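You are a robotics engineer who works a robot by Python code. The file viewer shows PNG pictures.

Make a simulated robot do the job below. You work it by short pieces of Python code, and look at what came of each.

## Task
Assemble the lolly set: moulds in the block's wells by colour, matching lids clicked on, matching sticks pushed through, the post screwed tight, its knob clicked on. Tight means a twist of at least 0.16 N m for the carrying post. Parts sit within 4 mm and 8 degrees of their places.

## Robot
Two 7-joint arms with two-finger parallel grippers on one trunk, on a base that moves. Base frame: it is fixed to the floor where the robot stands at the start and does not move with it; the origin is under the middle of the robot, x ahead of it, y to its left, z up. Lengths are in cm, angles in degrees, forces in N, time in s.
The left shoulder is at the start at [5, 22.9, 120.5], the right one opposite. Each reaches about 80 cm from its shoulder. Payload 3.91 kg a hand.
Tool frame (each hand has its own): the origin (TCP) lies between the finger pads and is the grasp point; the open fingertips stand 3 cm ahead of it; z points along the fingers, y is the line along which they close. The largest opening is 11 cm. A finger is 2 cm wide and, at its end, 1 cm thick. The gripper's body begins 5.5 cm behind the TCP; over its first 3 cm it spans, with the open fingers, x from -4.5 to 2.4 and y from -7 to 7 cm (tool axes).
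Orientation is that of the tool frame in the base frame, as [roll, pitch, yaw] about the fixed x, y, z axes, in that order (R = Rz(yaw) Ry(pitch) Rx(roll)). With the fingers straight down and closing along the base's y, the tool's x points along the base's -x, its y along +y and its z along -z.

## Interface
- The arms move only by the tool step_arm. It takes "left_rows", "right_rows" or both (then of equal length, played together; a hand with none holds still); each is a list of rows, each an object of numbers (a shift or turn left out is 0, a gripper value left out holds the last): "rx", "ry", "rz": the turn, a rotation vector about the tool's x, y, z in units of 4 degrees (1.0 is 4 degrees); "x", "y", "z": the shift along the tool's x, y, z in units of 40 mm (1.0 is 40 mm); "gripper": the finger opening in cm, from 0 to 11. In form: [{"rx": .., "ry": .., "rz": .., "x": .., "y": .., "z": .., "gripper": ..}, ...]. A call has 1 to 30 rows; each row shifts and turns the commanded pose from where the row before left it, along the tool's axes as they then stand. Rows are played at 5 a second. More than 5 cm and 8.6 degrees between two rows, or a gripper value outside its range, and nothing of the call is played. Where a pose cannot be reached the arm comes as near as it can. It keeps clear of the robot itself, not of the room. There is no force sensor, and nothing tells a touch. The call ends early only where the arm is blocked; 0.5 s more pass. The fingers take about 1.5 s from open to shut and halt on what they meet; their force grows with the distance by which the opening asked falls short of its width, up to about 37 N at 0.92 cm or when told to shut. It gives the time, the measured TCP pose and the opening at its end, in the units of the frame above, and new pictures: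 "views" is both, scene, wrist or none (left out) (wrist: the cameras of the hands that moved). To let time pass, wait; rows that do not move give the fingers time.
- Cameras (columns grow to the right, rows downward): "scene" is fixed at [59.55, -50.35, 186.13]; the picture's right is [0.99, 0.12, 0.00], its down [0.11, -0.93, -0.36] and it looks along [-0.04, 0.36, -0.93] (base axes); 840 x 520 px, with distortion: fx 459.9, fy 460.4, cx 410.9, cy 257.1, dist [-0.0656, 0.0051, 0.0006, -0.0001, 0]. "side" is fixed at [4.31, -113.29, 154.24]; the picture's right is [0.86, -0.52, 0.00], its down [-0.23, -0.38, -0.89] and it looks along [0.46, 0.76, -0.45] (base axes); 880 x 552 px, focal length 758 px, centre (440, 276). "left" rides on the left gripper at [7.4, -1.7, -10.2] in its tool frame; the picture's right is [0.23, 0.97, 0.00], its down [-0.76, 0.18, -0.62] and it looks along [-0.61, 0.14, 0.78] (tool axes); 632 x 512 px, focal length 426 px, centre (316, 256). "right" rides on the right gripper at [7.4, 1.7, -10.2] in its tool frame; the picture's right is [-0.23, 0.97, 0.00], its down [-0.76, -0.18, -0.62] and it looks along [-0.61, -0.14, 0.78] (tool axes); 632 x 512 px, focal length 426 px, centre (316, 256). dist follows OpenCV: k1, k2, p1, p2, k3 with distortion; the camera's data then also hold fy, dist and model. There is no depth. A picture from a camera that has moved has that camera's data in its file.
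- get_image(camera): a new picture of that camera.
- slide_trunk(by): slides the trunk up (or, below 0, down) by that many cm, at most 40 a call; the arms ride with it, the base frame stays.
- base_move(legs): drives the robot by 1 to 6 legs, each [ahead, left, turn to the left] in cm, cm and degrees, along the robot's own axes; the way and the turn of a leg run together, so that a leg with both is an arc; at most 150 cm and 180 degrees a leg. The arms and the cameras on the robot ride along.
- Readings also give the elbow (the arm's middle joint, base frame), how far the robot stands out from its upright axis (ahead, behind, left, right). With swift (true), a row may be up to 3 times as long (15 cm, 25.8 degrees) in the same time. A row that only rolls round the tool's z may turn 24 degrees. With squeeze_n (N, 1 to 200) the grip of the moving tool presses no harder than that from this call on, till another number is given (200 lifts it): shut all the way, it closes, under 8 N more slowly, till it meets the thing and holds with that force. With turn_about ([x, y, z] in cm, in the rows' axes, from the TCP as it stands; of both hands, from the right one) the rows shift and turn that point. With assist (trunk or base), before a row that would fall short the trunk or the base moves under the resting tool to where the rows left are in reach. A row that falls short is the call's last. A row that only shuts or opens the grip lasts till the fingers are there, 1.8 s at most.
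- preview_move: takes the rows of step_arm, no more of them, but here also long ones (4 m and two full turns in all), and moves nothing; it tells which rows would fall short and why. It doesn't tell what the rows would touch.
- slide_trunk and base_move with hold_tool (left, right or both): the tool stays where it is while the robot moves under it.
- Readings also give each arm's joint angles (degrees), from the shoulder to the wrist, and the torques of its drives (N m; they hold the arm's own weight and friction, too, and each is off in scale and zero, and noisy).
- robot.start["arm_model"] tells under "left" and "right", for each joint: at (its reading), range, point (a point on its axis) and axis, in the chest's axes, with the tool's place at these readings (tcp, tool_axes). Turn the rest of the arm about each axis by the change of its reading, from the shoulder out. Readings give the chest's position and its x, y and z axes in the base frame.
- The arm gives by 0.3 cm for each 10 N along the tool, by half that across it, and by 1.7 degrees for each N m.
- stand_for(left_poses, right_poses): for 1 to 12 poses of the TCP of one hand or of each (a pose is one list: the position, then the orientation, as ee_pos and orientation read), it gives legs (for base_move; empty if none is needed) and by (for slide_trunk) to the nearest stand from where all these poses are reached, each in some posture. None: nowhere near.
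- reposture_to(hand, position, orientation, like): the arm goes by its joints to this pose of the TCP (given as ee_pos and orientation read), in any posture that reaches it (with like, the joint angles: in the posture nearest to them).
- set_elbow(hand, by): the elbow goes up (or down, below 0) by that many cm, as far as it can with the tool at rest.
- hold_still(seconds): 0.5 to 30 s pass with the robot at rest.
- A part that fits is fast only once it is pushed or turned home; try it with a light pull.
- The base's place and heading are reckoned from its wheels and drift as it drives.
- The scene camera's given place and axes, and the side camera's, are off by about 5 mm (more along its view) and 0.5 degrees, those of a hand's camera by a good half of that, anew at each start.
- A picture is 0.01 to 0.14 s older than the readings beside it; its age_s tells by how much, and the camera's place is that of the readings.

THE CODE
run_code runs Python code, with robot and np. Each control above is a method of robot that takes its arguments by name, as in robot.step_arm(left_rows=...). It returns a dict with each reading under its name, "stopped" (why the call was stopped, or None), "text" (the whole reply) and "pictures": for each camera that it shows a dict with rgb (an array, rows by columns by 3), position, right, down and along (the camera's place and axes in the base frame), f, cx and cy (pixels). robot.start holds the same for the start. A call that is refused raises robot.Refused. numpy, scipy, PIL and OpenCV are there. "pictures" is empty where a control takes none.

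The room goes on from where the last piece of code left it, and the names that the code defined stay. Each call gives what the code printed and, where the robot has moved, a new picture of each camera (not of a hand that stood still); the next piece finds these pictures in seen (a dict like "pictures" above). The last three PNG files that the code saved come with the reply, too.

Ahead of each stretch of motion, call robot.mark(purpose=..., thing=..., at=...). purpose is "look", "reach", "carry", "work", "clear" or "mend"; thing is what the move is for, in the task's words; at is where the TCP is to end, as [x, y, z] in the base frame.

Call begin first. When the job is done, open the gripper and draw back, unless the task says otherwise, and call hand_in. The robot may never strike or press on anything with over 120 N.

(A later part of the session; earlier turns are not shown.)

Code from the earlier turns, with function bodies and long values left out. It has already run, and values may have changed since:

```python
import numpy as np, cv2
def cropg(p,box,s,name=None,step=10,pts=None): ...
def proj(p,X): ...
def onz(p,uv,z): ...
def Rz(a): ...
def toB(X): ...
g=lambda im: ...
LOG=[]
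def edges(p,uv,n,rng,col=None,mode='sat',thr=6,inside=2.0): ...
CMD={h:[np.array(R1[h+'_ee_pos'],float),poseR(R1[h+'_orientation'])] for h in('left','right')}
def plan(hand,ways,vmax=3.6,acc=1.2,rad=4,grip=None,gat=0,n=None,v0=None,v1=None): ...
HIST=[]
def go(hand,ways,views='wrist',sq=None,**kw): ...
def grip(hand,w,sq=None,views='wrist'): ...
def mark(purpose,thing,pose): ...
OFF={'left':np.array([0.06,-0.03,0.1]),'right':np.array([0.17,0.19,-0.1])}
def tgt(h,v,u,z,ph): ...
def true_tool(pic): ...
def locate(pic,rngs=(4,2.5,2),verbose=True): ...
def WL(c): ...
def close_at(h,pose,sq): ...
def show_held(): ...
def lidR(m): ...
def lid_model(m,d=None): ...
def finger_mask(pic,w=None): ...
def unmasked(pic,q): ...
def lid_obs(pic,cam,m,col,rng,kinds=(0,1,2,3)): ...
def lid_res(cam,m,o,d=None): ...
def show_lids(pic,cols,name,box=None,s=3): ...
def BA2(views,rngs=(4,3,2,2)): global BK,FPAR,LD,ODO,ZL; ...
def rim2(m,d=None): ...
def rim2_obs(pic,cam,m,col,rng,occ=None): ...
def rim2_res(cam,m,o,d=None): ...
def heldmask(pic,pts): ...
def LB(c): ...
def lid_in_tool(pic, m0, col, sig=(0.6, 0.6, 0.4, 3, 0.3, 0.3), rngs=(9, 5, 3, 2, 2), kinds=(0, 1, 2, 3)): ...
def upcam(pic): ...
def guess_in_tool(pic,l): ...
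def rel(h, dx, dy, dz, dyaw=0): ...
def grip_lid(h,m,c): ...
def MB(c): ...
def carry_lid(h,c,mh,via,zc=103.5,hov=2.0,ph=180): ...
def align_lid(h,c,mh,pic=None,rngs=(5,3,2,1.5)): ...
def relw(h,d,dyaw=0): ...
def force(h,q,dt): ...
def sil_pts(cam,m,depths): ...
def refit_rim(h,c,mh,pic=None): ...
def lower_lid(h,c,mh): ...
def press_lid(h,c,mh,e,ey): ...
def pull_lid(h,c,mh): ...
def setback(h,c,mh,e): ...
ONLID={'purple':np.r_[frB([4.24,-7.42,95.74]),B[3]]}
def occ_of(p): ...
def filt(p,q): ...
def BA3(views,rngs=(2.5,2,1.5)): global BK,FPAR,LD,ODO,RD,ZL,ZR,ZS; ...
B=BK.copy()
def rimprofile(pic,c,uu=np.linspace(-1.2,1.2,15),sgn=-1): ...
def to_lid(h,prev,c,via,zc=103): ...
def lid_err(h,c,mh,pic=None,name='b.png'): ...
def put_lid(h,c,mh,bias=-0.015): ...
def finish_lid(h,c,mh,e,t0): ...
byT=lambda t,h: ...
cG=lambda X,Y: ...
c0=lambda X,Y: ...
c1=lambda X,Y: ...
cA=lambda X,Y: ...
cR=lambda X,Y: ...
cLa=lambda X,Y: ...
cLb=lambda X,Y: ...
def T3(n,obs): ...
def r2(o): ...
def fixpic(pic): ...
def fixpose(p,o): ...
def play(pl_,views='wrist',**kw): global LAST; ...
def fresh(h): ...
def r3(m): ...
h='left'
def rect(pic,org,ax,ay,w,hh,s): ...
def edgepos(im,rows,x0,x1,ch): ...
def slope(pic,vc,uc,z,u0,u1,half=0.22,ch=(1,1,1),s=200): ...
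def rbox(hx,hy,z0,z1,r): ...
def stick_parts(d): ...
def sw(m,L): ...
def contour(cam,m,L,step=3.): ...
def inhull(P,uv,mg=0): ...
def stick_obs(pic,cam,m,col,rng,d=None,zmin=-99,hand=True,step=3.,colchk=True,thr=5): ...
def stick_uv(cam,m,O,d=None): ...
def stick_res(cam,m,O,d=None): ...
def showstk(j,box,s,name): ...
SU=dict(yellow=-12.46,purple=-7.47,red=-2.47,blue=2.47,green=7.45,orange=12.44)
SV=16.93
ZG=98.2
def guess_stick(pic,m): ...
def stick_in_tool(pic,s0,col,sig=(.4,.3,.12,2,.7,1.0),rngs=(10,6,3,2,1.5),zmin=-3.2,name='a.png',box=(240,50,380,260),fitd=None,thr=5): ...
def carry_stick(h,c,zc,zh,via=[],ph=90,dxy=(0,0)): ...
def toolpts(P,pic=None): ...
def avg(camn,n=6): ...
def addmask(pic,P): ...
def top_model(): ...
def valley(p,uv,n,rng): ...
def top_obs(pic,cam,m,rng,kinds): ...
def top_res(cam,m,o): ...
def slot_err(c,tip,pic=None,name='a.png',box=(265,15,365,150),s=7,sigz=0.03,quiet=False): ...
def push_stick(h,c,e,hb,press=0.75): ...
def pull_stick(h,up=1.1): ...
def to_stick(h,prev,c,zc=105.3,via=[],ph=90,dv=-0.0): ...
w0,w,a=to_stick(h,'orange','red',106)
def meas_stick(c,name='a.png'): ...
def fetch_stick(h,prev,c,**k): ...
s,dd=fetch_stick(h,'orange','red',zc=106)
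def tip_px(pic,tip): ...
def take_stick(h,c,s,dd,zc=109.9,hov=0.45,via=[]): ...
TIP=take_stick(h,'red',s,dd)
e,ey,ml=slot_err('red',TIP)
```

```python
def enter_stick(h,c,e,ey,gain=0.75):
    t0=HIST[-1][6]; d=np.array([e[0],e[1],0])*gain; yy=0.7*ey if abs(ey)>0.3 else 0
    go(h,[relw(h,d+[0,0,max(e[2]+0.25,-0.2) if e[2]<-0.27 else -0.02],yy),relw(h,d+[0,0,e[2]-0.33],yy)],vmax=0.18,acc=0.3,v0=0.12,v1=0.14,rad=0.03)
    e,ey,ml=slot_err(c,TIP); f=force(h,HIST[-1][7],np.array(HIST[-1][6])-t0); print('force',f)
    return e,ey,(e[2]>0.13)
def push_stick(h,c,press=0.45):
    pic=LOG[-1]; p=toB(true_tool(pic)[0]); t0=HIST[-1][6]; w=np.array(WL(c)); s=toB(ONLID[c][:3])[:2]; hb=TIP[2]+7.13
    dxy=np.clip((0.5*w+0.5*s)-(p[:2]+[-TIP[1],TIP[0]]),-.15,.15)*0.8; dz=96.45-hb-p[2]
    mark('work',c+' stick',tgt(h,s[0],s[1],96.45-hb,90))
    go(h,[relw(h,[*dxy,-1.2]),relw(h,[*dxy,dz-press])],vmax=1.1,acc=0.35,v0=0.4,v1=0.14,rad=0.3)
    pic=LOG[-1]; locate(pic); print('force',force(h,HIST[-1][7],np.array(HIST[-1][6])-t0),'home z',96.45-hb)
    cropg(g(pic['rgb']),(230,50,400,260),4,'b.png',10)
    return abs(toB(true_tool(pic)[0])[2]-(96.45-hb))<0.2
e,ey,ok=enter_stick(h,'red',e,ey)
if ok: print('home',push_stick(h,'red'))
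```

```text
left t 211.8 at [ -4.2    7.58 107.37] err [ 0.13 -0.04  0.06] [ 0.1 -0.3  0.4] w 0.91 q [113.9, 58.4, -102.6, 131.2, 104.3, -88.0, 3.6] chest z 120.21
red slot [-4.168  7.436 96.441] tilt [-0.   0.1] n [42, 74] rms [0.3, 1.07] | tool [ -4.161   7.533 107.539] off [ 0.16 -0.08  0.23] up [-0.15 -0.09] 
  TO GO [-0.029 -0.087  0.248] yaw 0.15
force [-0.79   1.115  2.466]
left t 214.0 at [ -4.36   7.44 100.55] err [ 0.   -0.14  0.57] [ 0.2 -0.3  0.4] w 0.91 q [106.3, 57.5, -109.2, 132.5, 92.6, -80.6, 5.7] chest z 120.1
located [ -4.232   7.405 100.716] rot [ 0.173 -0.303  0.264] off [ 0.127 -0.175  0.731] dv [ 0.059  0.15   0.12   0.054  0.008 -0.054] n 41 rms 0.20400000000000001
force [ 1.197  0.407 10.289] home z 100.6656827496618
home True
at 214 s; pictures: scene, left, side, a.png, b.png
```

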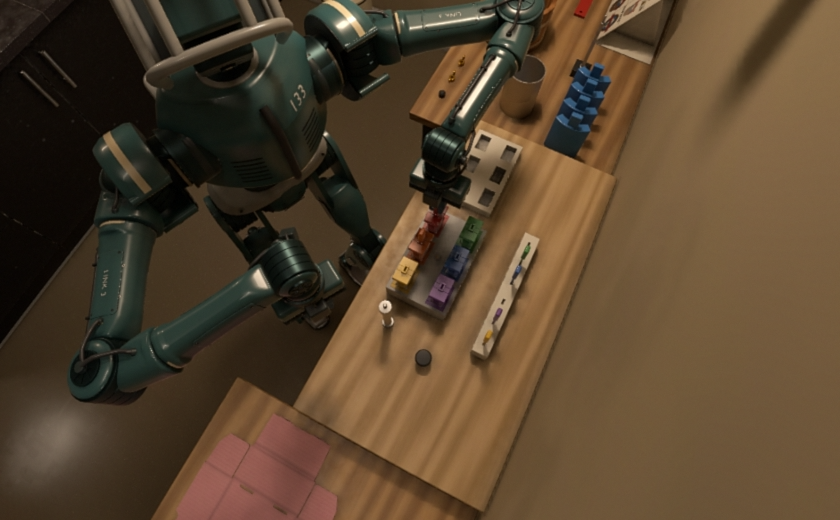

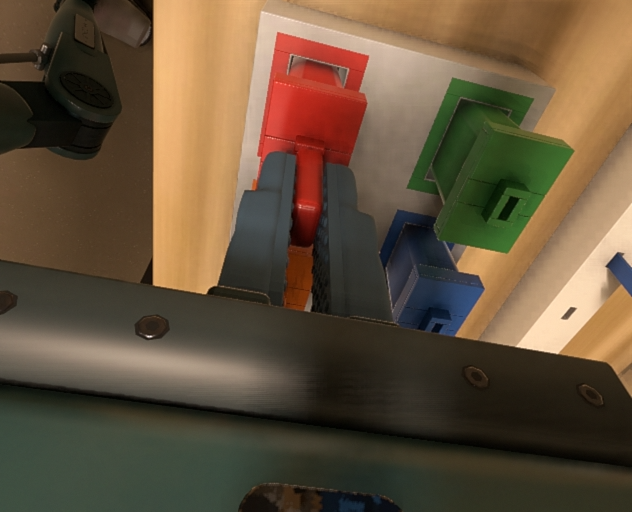

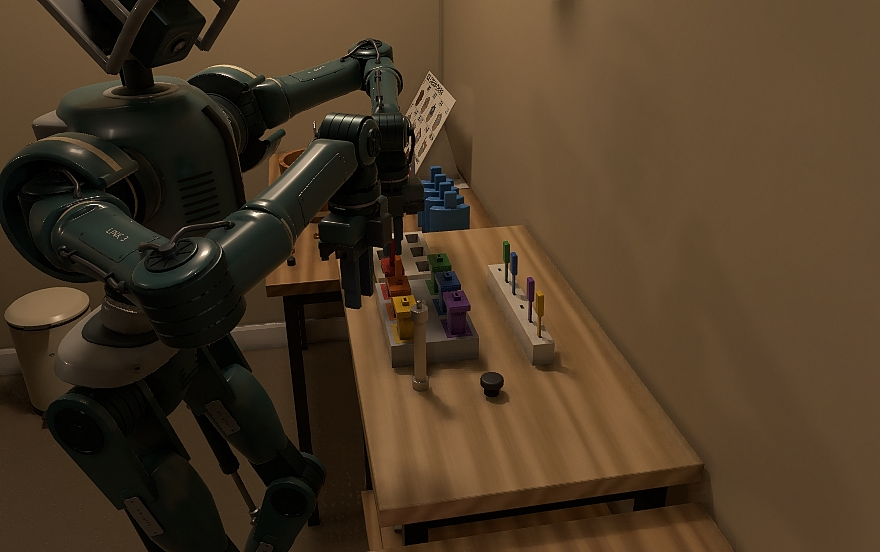

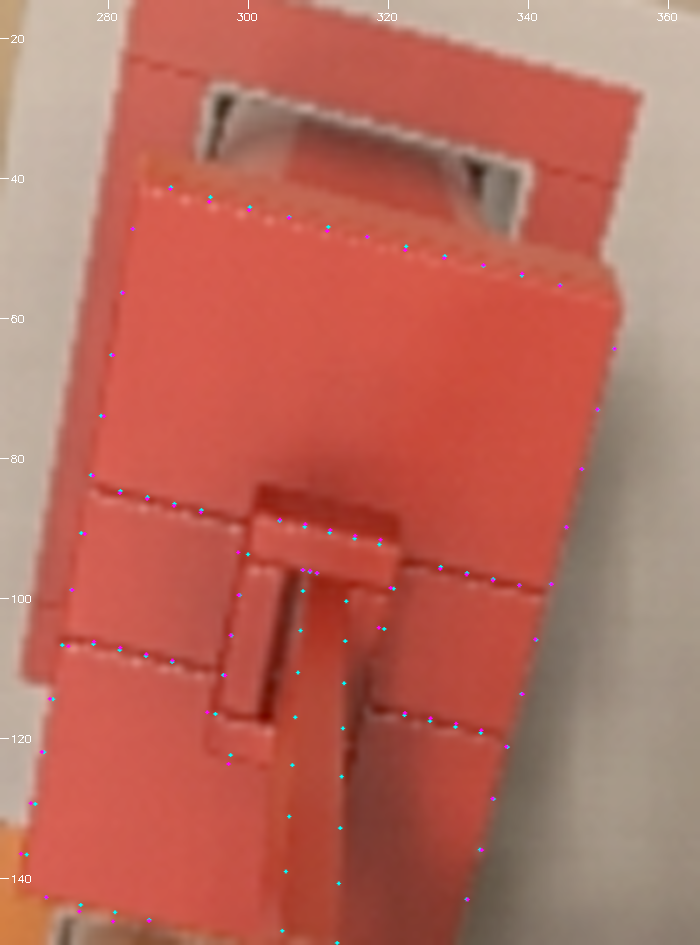

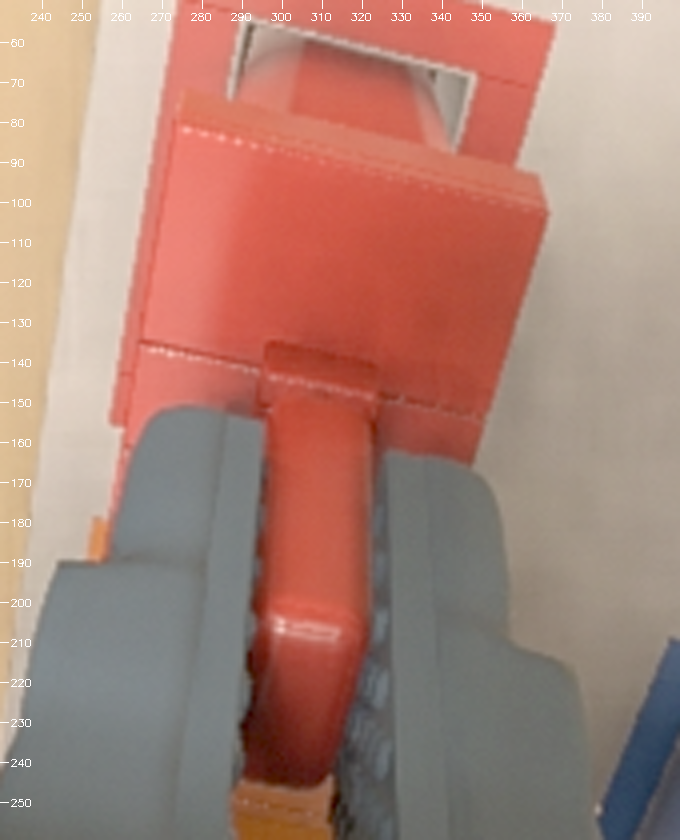

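```python
s,dd=fetch_stick(h,'red','yellow',zc=106)
```

```text
left t 214.8 at [ -4.22   7.47 100.05] err [ 0.14 -0.11  0.07] [0.2 0.2 0.4] w 2.82 q [105.6, 57.7, -109.5, 132.3, 92.2, -79.9, 5.4] chest z 120.14
left t 218.6 at [ 16.85 -12.31  98.3 ] err [0.04 0.01 0.18] [0.2 0.2 0.3] w 2.82 q [92.6, 11.2, -103.3, 50.9, 100.2, -81.9, -29.0] chest z 120.18
stick in hand [  0.088   0.119  -4.136 -90.249  -0.171  -2.044] sd [0.022 0.004 0.043 0.294 0.267 0.083] n [90, 9] rms 0.77 
shift 0.06760956436650892 -0.07519896204483931
at 219 s; pictures: scene, left, side, a.png
```

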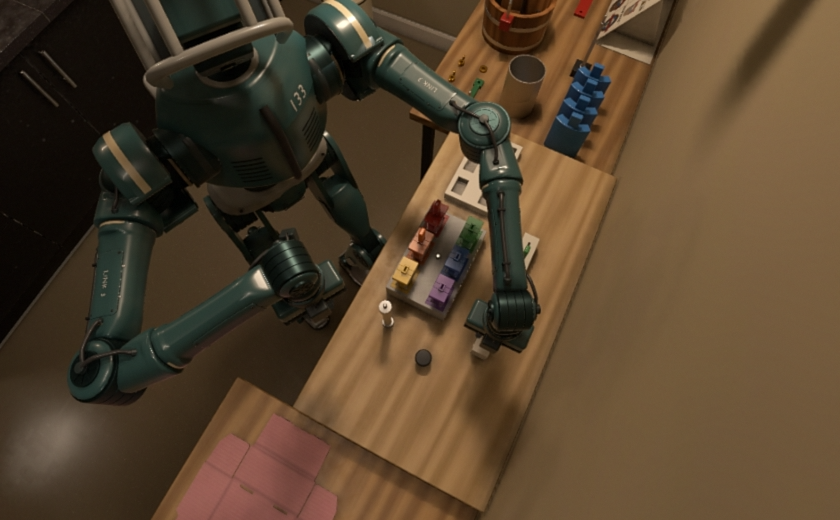

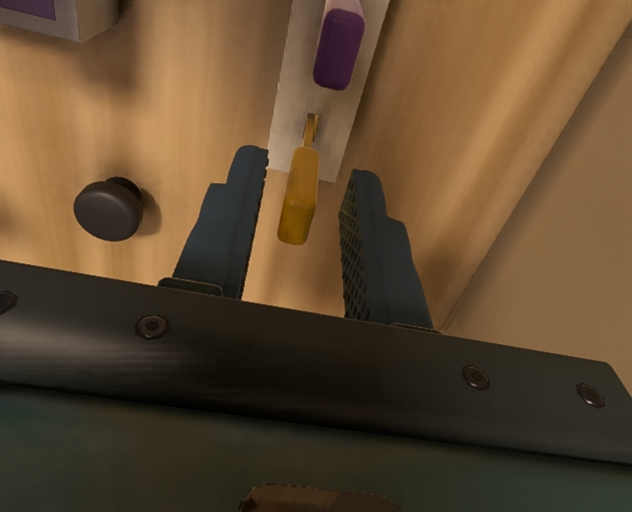

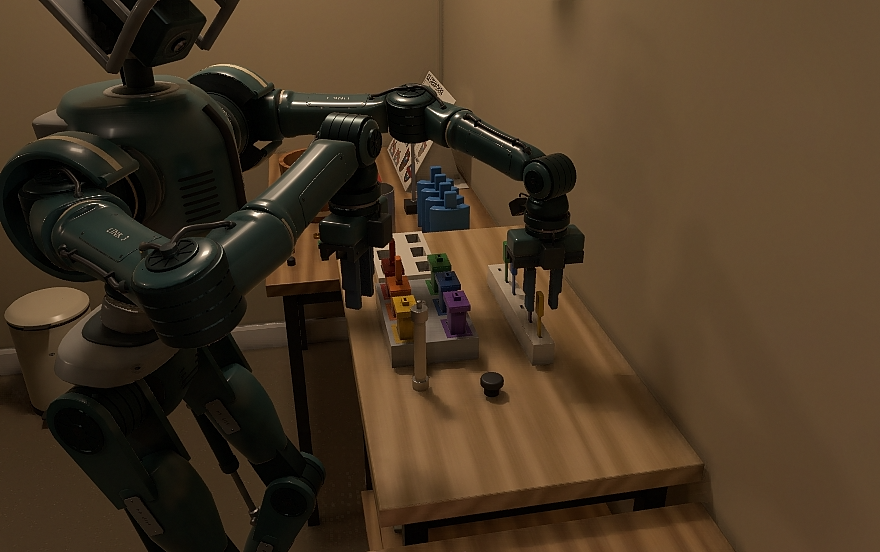

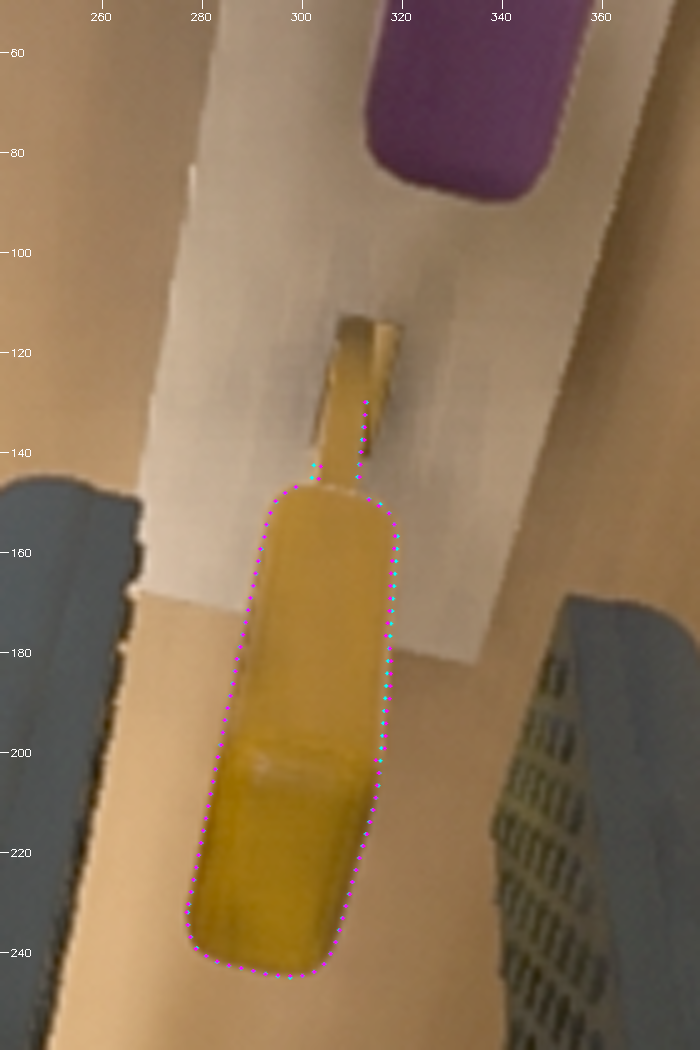

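```python
s[2]=0.5*(s[2]-4.24)
TIP=take_stick(h,'yellow',s,dd)
e,ey,ml=slot_err('yellow',TIP); ONLID['yellow']=ml[:4].copy()
```

```text
left t 219.4 at [ 16.89 -12.29  98.31] err [ 0.01 -0.03  0.19] [0.1 0.1 0.4] w 0.9 q [92.6, 11.5, -103.2, 51.2, 100.1, -81.8, -28.9] chest z 120.18
left t 222.8 at [ -4.42  -7.43 107.98] err [-0.13 -0.15 -0.06] [0.1 0.1 0.4] w 0.9 q [109.7, 28.0, -99.5, 110.4, 106.4, -84.1, 12.5] chest z 120.34
tip x 0.02 -0.1092522933693374
yellow slot [-4.225 -7.456 96.453] tilt [ 0.2 -0.3] n [30, 85] rms [0.27, 0.5] | tool [ -4.27   -7.522 108.158] off [ 0.02 -0.23  0.12] up [ 0.13 -0.06] 
  TO GO [ 0.078  0.124 -0.387] yaw -0.05
at 223 s; pictures: scene, left, side, a.png
```

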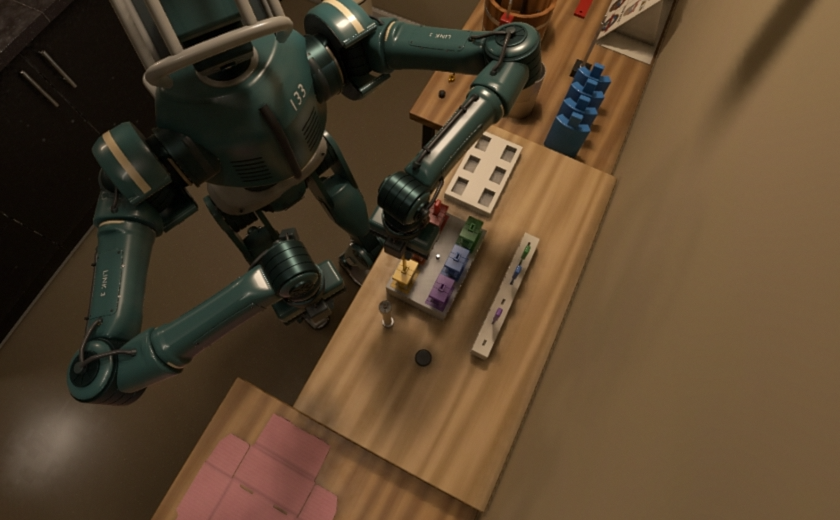

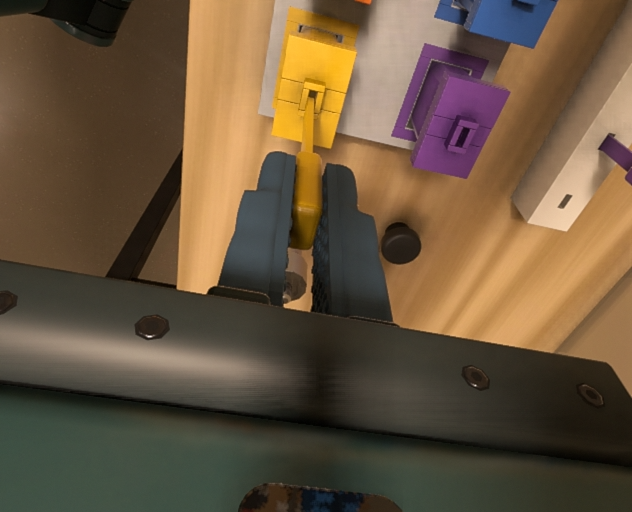

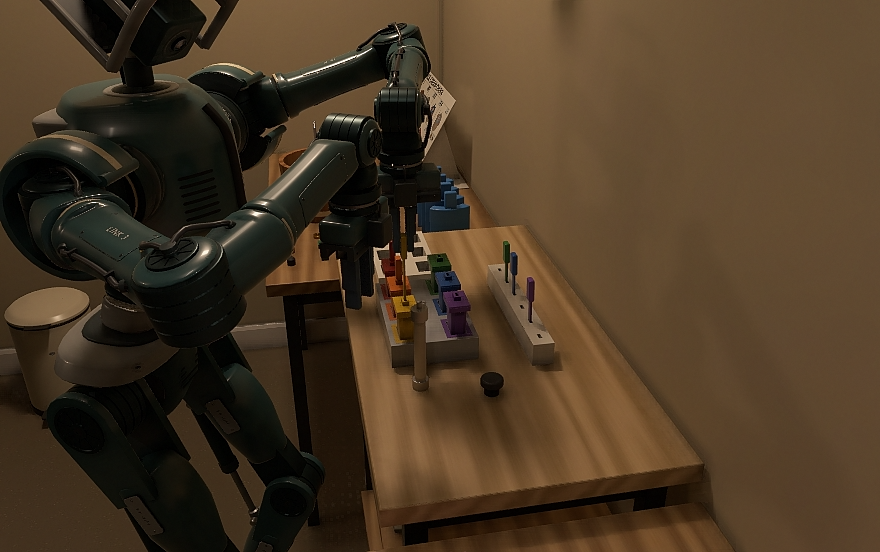

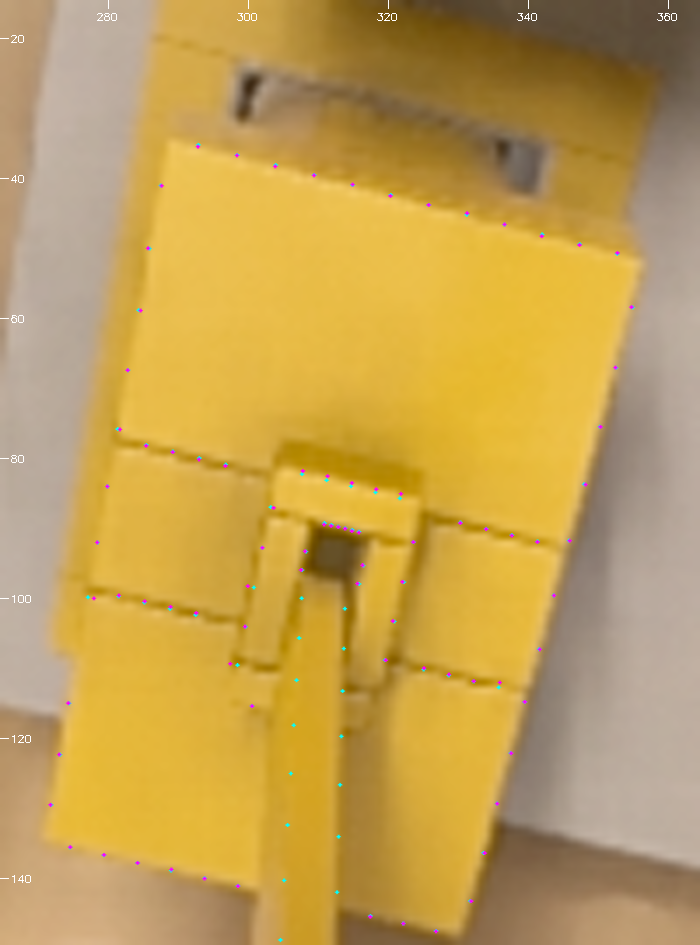

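```python
e[1]+=TIP[0]+0.11; TIP[0]=-0.11
e,ey,ok=enter_stick(h,'yellow',e,ey,0.7)
if ok: print('home',push_stick(h,'yellow'))
```

```text
left t 224.3 at [ -4.31  -7.43 107.43] err [-0.07 -0.25  0.11] [0.2 0.2 0.4] w 0.9 q [109.0, 28.4, -100.0, 110.7, 105.6, -83.6, 12.4] chest z 120.34
yellow slot [-4.202 -7.438 96.448] tilt [-0.1 -0.1] n [31, 81] rms [0.23, 0.66] | tool [ -4.123  -7.297 107.555] off [ 0.12 -0.12  0.23] up [ 0.11 -0.  ] 
  TO GO [-0.048 -0.032  0.211] yaw -0.06
force [0.638 0.637 0.043]
left t 226.5 at [ -4.34  -7.4  100.67] err [-0.04 -0.18  0.72] [0.1 0.  0.4] w 0.9 q [103.1, 27.4, -105.7, 112.0, 97.4, -76.9, 14.5] chest z 120.06
located [ -4.249  -7.369 100.726] rot [ 0.039 -0.033  0.273] off [ 0.05  -0.149  0.772] dv [ 0.003  0.003  0.117  0.01   0.046 -0.048] n 35 rms 0.21
force [-0.442  1.917 12.21 ] home z 100.63800870970523
home True
at 227 s; pictures: scene, left, side, a.png, b.png
```

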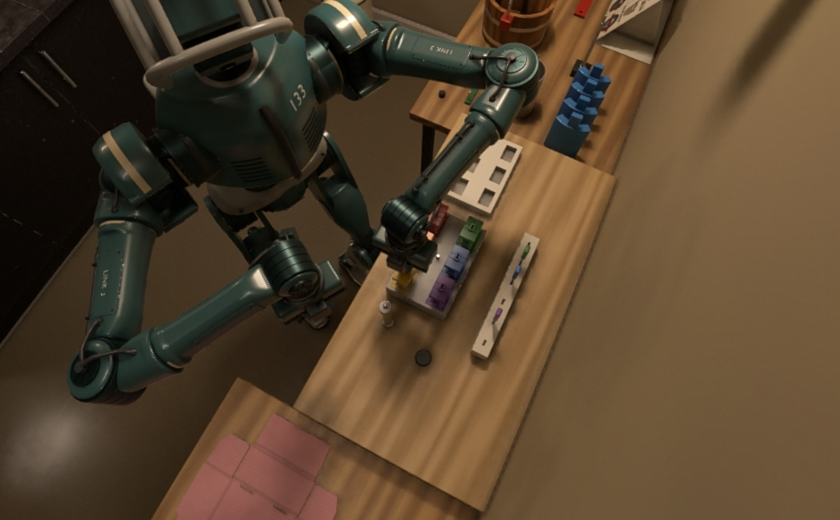

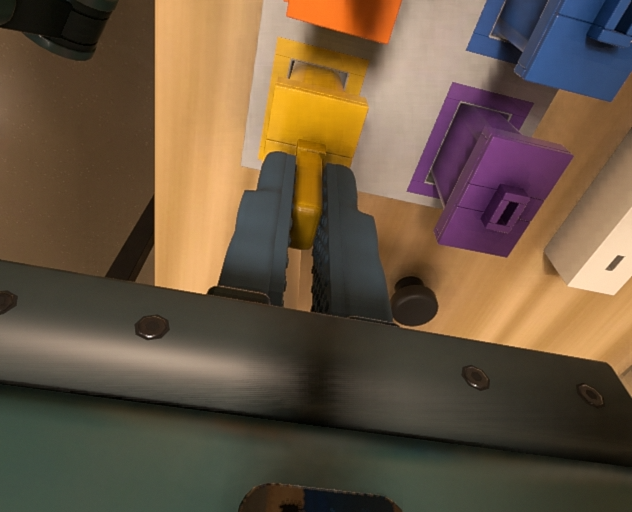

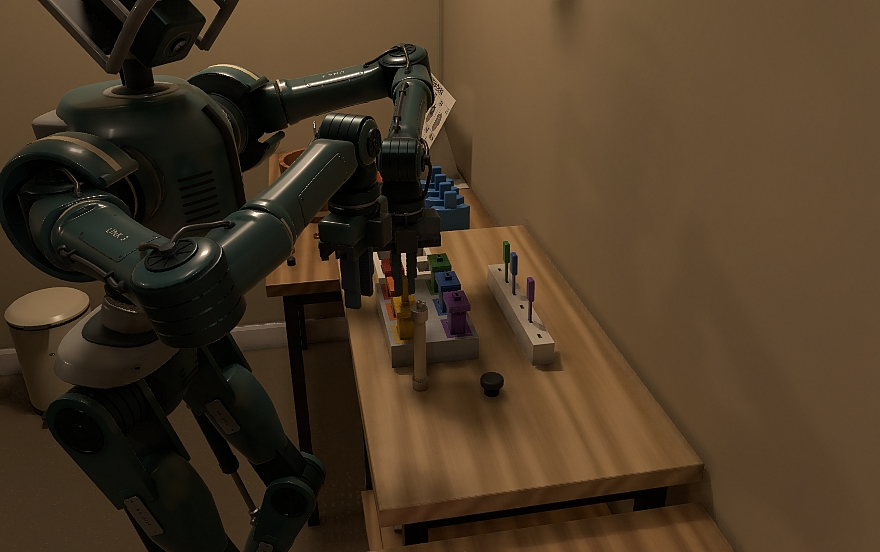

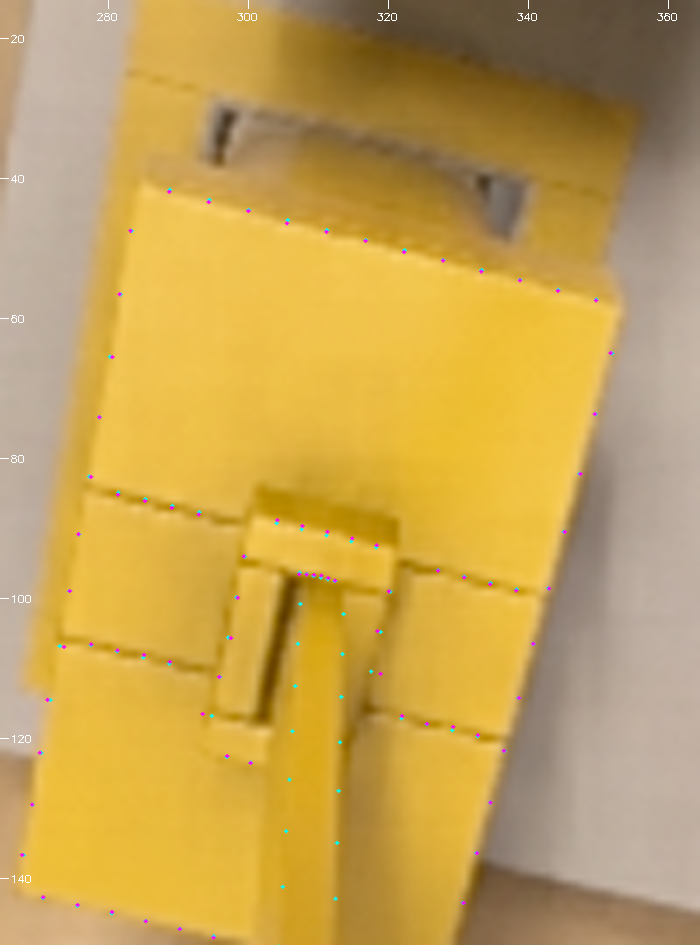

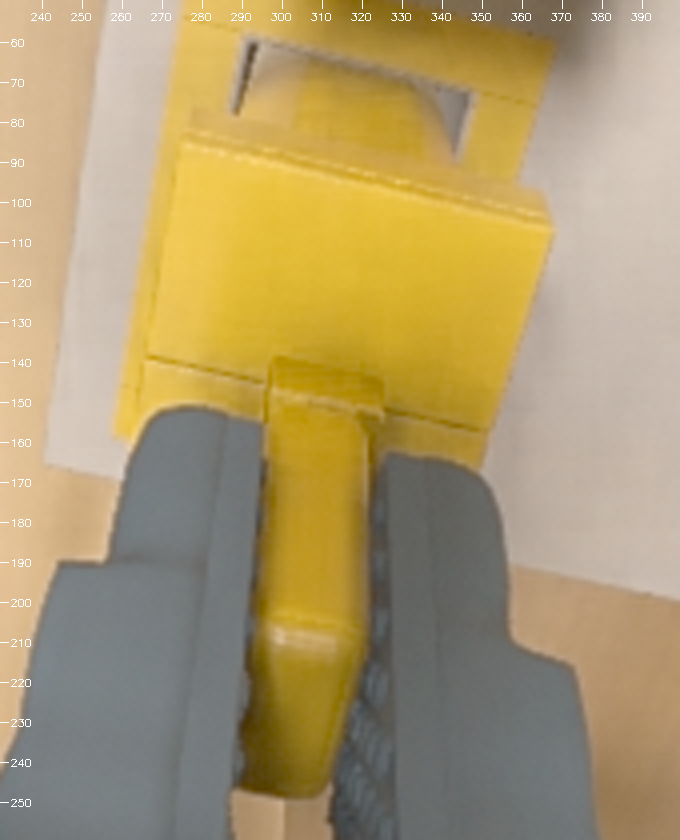

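```python
s,dd=fetch_stick(h,'yellow','purple',zc=106)
```

```text
left t 227.3 at [ -4.34  -7.15 100.13] err [-0.04  0.07  0.18] [0.1 0.  0.4] w 2.78 q [102.7, 27.5, -106.0, 112.4, 96.8, -76.5, 14.9] chest z 120.03
left t 230.6 at [16.65 -7.34 98.24] err [-0.16 -0.01  0.12] [0.1 0.  0.4] w 2.78 q [95.0, 21.6, -105.5, 64.0, 100.3, -79.9, -26.7] chest z 119.99
stick in hand [  0.04   -0.053  -4.109 -89.968  -0.105  -2.13 ] sd [0.023 0.005 0.043 0.312 0.268 0.093] n [90, 9] rms 1.07 
shift 0.019626014445724007 -0.2552833178860564
at 231 s; pictures: scene, left, side, a.png
```

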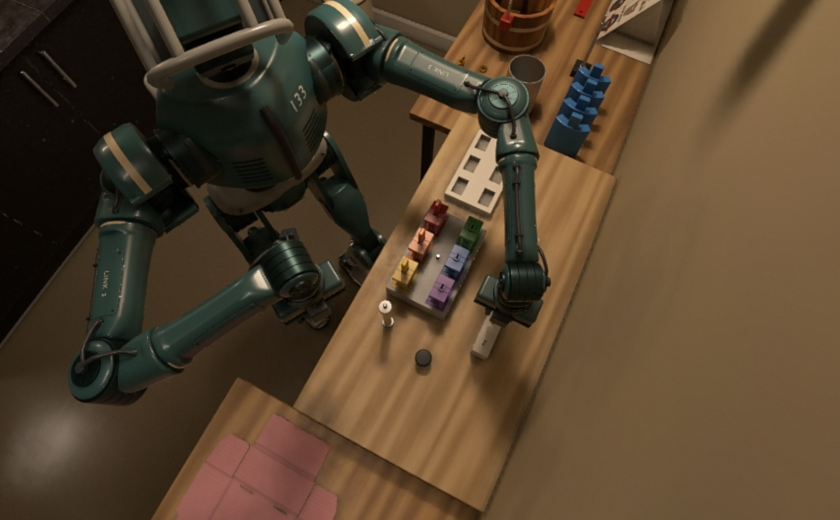

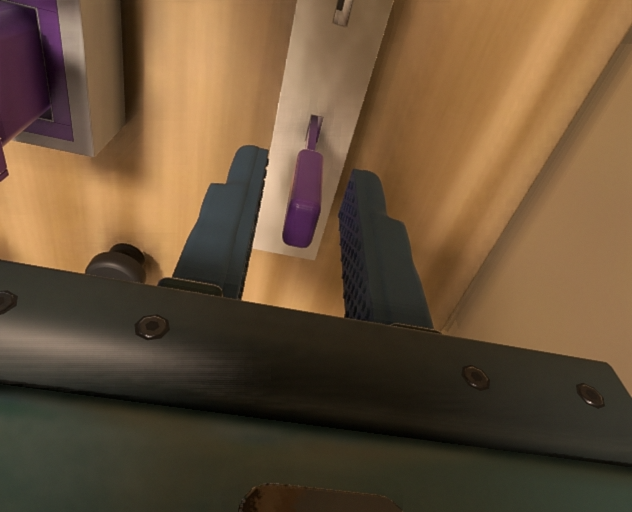

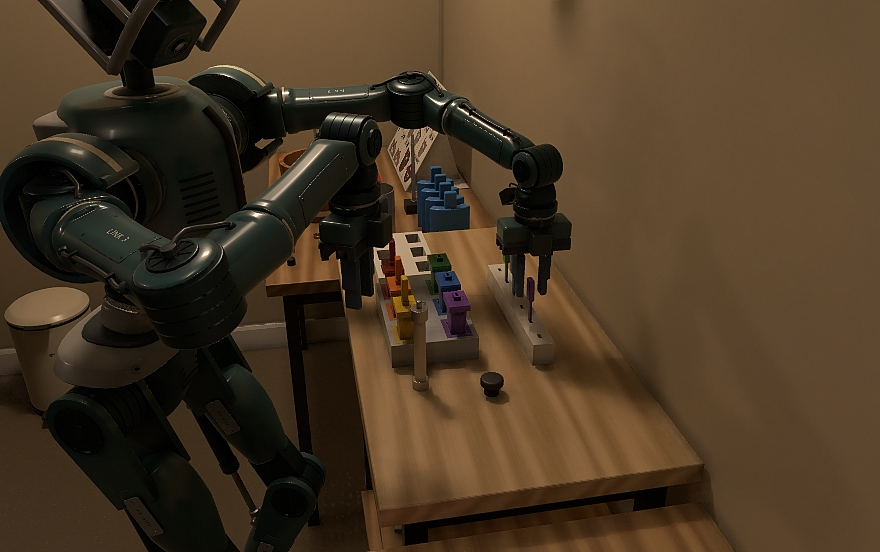

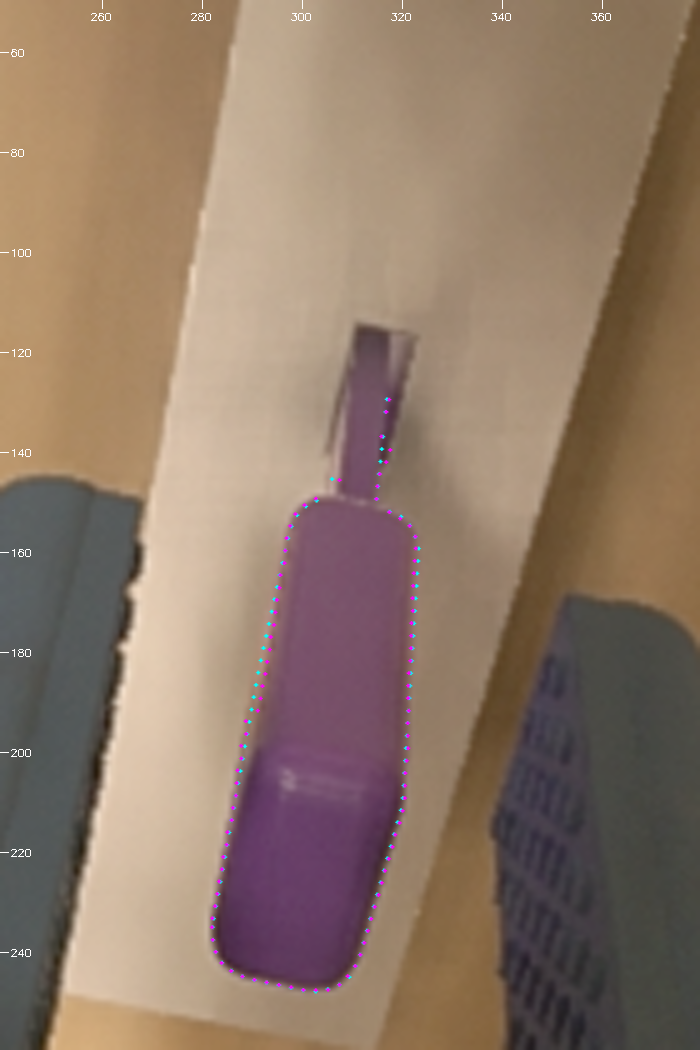

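```python
s[2]=0.5*(s[2]-4.26); dd[1]=-0.22; OFF['left']=np.array([0.09,-0.15,0.17])
def take_stick(h,c,s,dd,zc=109.9,hov=0.45,via=[]):
    if np.abs(dd).max()>0.06: close_at(h,rel(h,dd[0],dd[1],0,0),35); x=0.0
    else: grip(h,0,35); x=s[0]
    assert 0.8<LOG[-1]['w']<1.05
    tip=np.array([x,0.008,s[2]-7.13]); carry_stick(h,c,zc,96.45-tip[2]+hov,via,dxy=(tip[1],-tip[0]))
    xt=tip_px(LOG[-1],tip); print('tip x',x,xt)
    if np.isfinite(xt) and abs(xt-x)<0.2: tip[0]=0.05*x+0.95*xt
    return tip
TIP=take_stick(h,'purple',s,dd)
e,ey,ml=slot_err('purple',TIP); ONLID['purple']=ml[:4].copy()
```

```text
left t 231.5 at [16.9  -7.36 98.19] err [-0.13 -0.04  0.07] [0.1 0.  0.3] w 0.91 q [94.8, 21.3, -105.3, 63.1, 100.3, -80.0, -27.3] chest z 119.99
left t 234.3 at [  4.14  -7.52 108.02] err [-0.03 -0.26 -0.02] [0.1 0.  0.4] w 0.91 q [107.4, 28.6, -100.6, 95.0, 105.0, -86.7, -3.0] chest z 120.32
tip x 0.0 5.166204893614079e-05
purple slot [ 4.222 -7.403 96.447] tilt [-0.3 -0.1] n [15, 86] rms [0.36, 0.71] | tool [  4.213  -7.5   108.275] off [ 0.04 -0.23  0.23] up [0.   0.12] 
  TO GO [ 0.018  0.12  -0.513] yaw -0.14
at 234 s; pictures: scene, left, side, a.png
```

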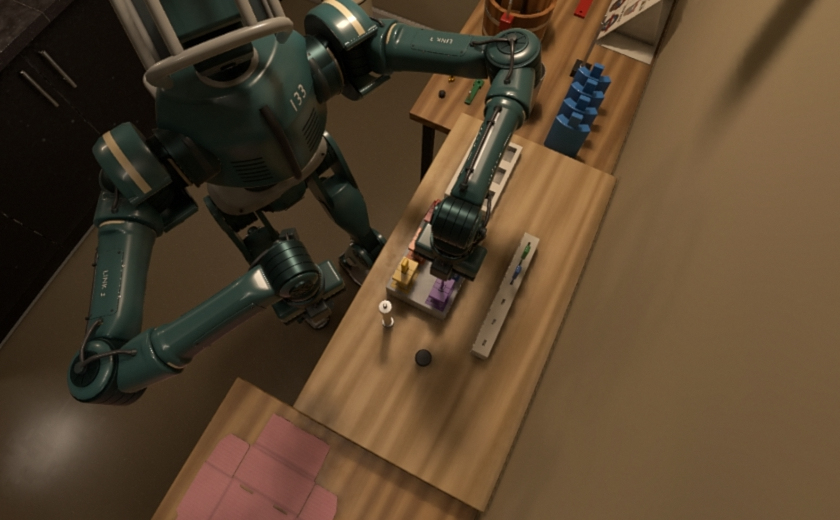

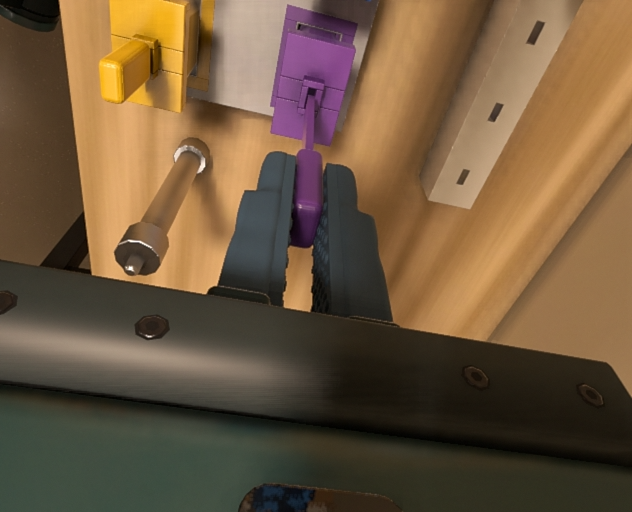

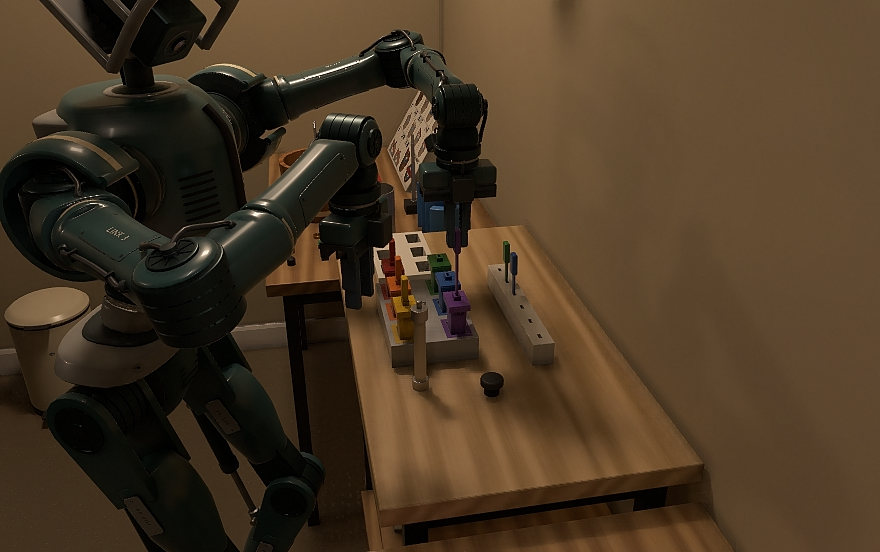

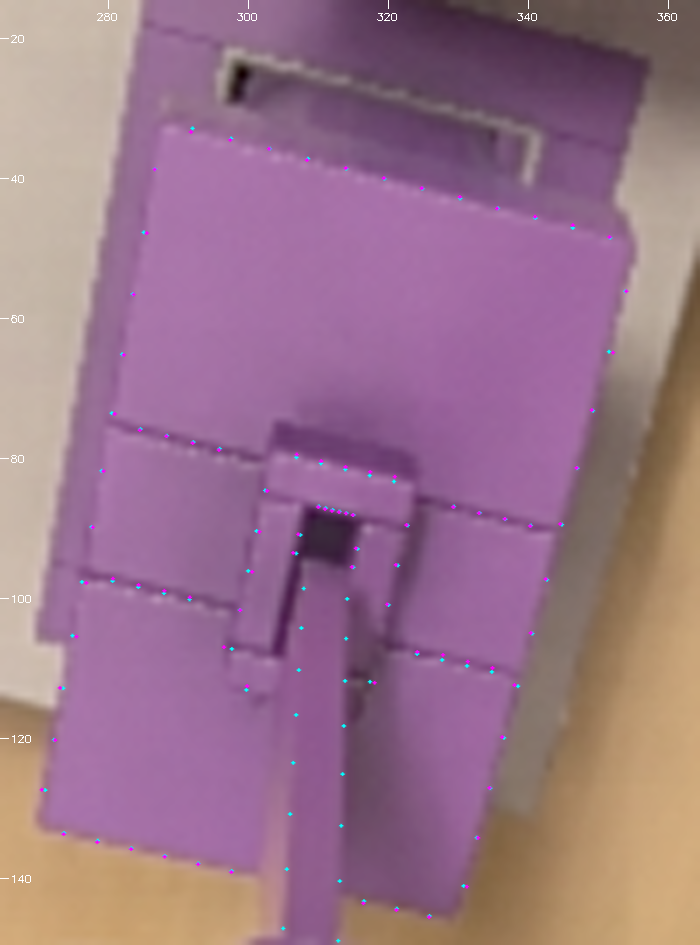

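```python
def adj(e):
    p=LOG[-1]; off=(true_tool(p)[0]-p['cmd'][0])@Rz(B[3]); e=e.copy(); e[:2]-=0.6*(np.array([0.13,-0.1])-off[:2]); print('aim',e); return e
e,ey,ok=enter_stick(h,'purple',adj(e),ey,1.0)
if ok: print('home',push_stick(h,'purple'))
```

```text
aim [-0.034  0.041 -0.513]
left t 235.6 at [  4.08  -7.32 107.23] err [-0.06 -0.1   0.03] [0.1 0.  0.4] w 0.91 q [106.7, 28.9, -100.9, 95.5, 104.2, -86.0, -2.9] chest z 120.32
purple slot [ 4.227 -7.425 96.441] tilt [-0.2  0.3] n [16, 80] rms [0.22, 0.84] | tool [  4.25   -7.421 107.507] off [ 0.11 -0.19  0.31] up [0.01 0.  ] 
  TO GO [-0.013 -0.004  0.249] yaw -0.23
force [ 1.042 -1.569  0.271]
left t 238.0 at [  4.11  -7.29 100.54] err [ 0.   -0.05  0.66] [ 0.  -0.1  0.4] w 0.91 q [100.6, 28.6, -105.1, 96.5, 98.2, -79.1, -1.6] chest z 120.17
located [  4.217  -7.14  100.647] rot [-0.062 -0.109  0.391] off [0.109 0.105 0.767] dv [ 0.053 -0.018  0.043  0.003 -0.02  -0.02 ] n 13 rms 0.162
force [-0.254  2.677 12.322] home z 100.6347071571359
home True
at 238 s; pictures: scene, left, side, a.png, b.png
```

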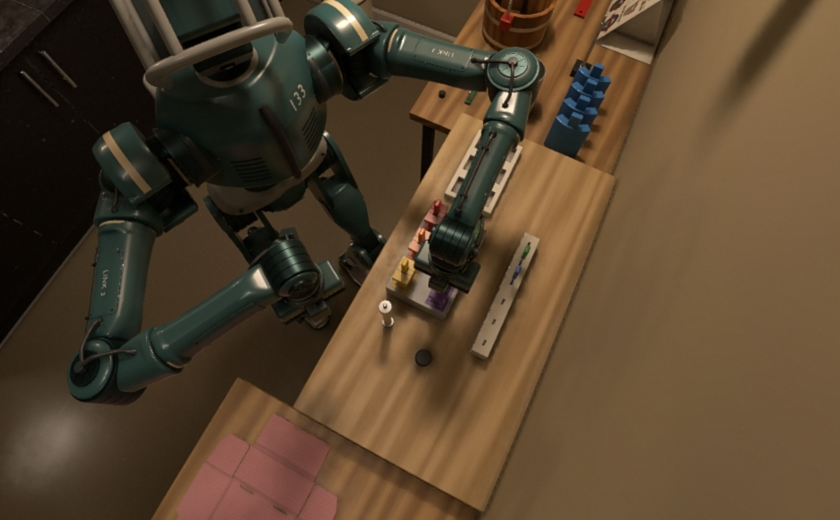

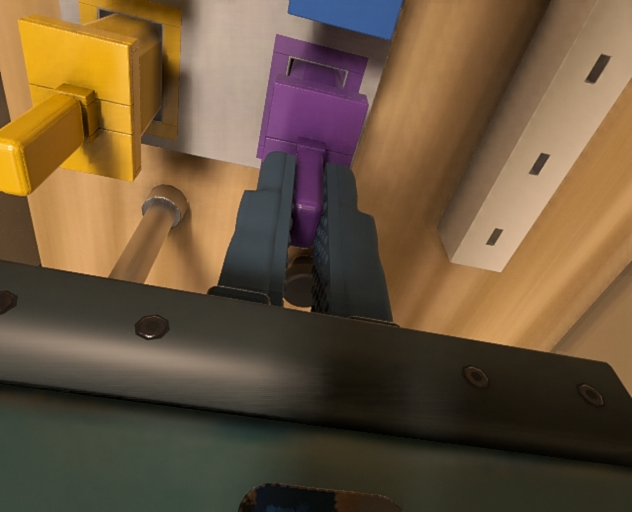

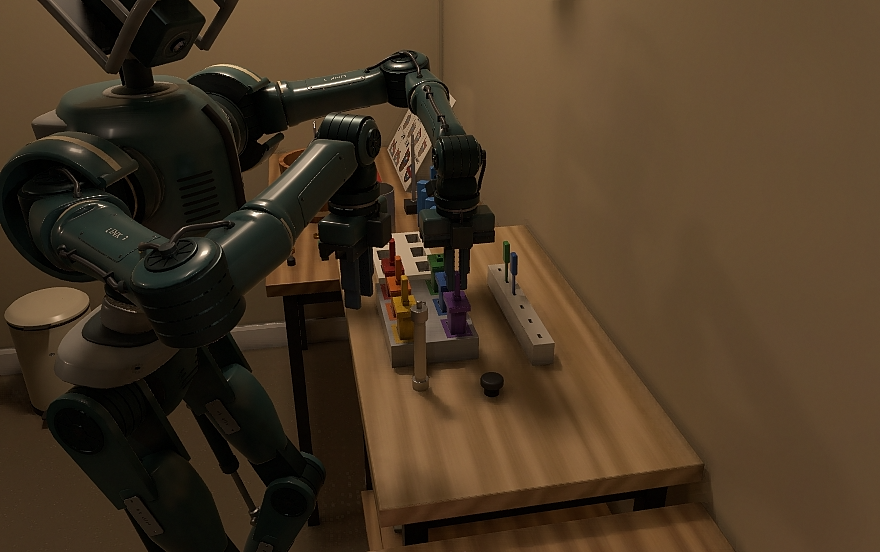

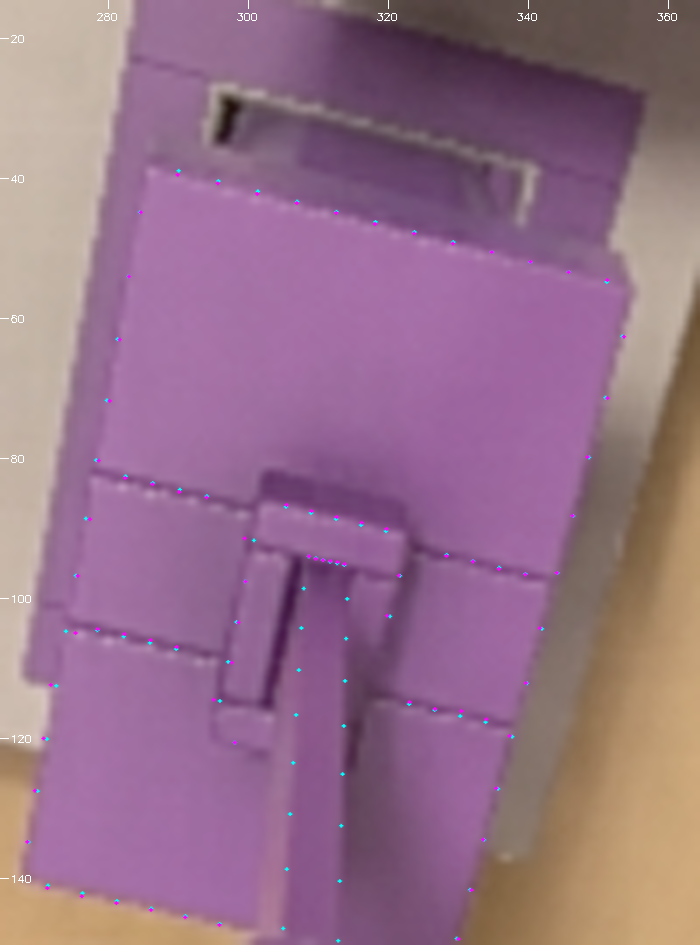

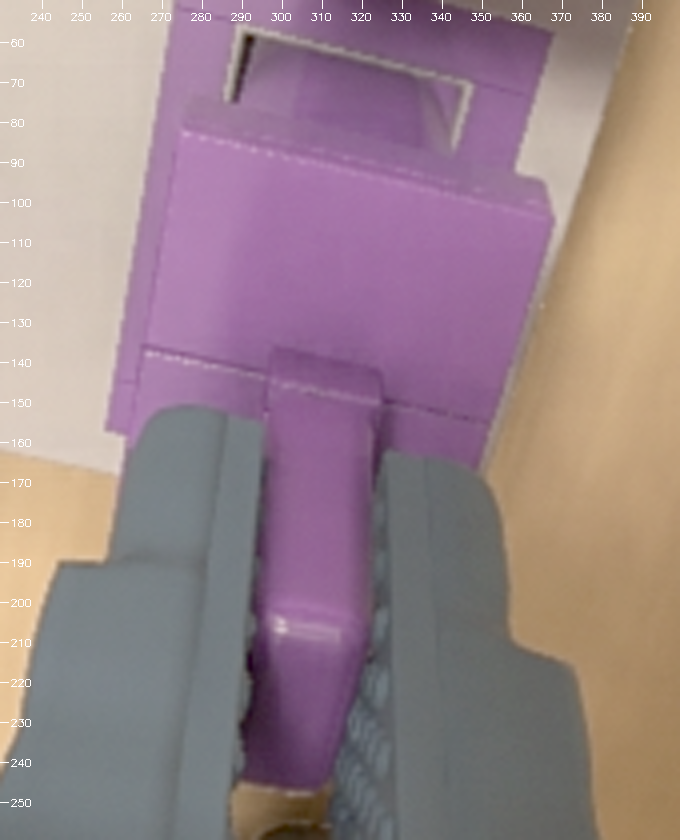

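```python
SV=16.98
s,dd=fetch_stick(h,'purple','blue',zc=106)
```

```text
left t 238.9 at [ 4.06 -7.42 99.78] err [-0.04 -0.18 -0.1 ] [ 0.1 -0.1  0.4] w 2.82 q [100.1, 28.5, -105.5, 96.7, 97.6, -78.5, -1.3] chest z 120.18
left t 241.7 at [16.99  2.44 98.41] err [ 0.1  -0.18  0.28] [ 0.  -0.1  0.2] w 2.82 q [98.2, 38.2, -108.0, 78.6, 98.9, -78.6, -29.1] chest z 119.98
stick in hand [  0.221   0.33   -4.346 -90.024  -0.145  -1.705] sd [0.023 0.004 0.045 0.283 0.265 0.082] n [89, 10] rms 0.63 
shift 0.20122953017004844 0.16846664618297919
at 242 s; pictures: scene, left, side, a.png
```

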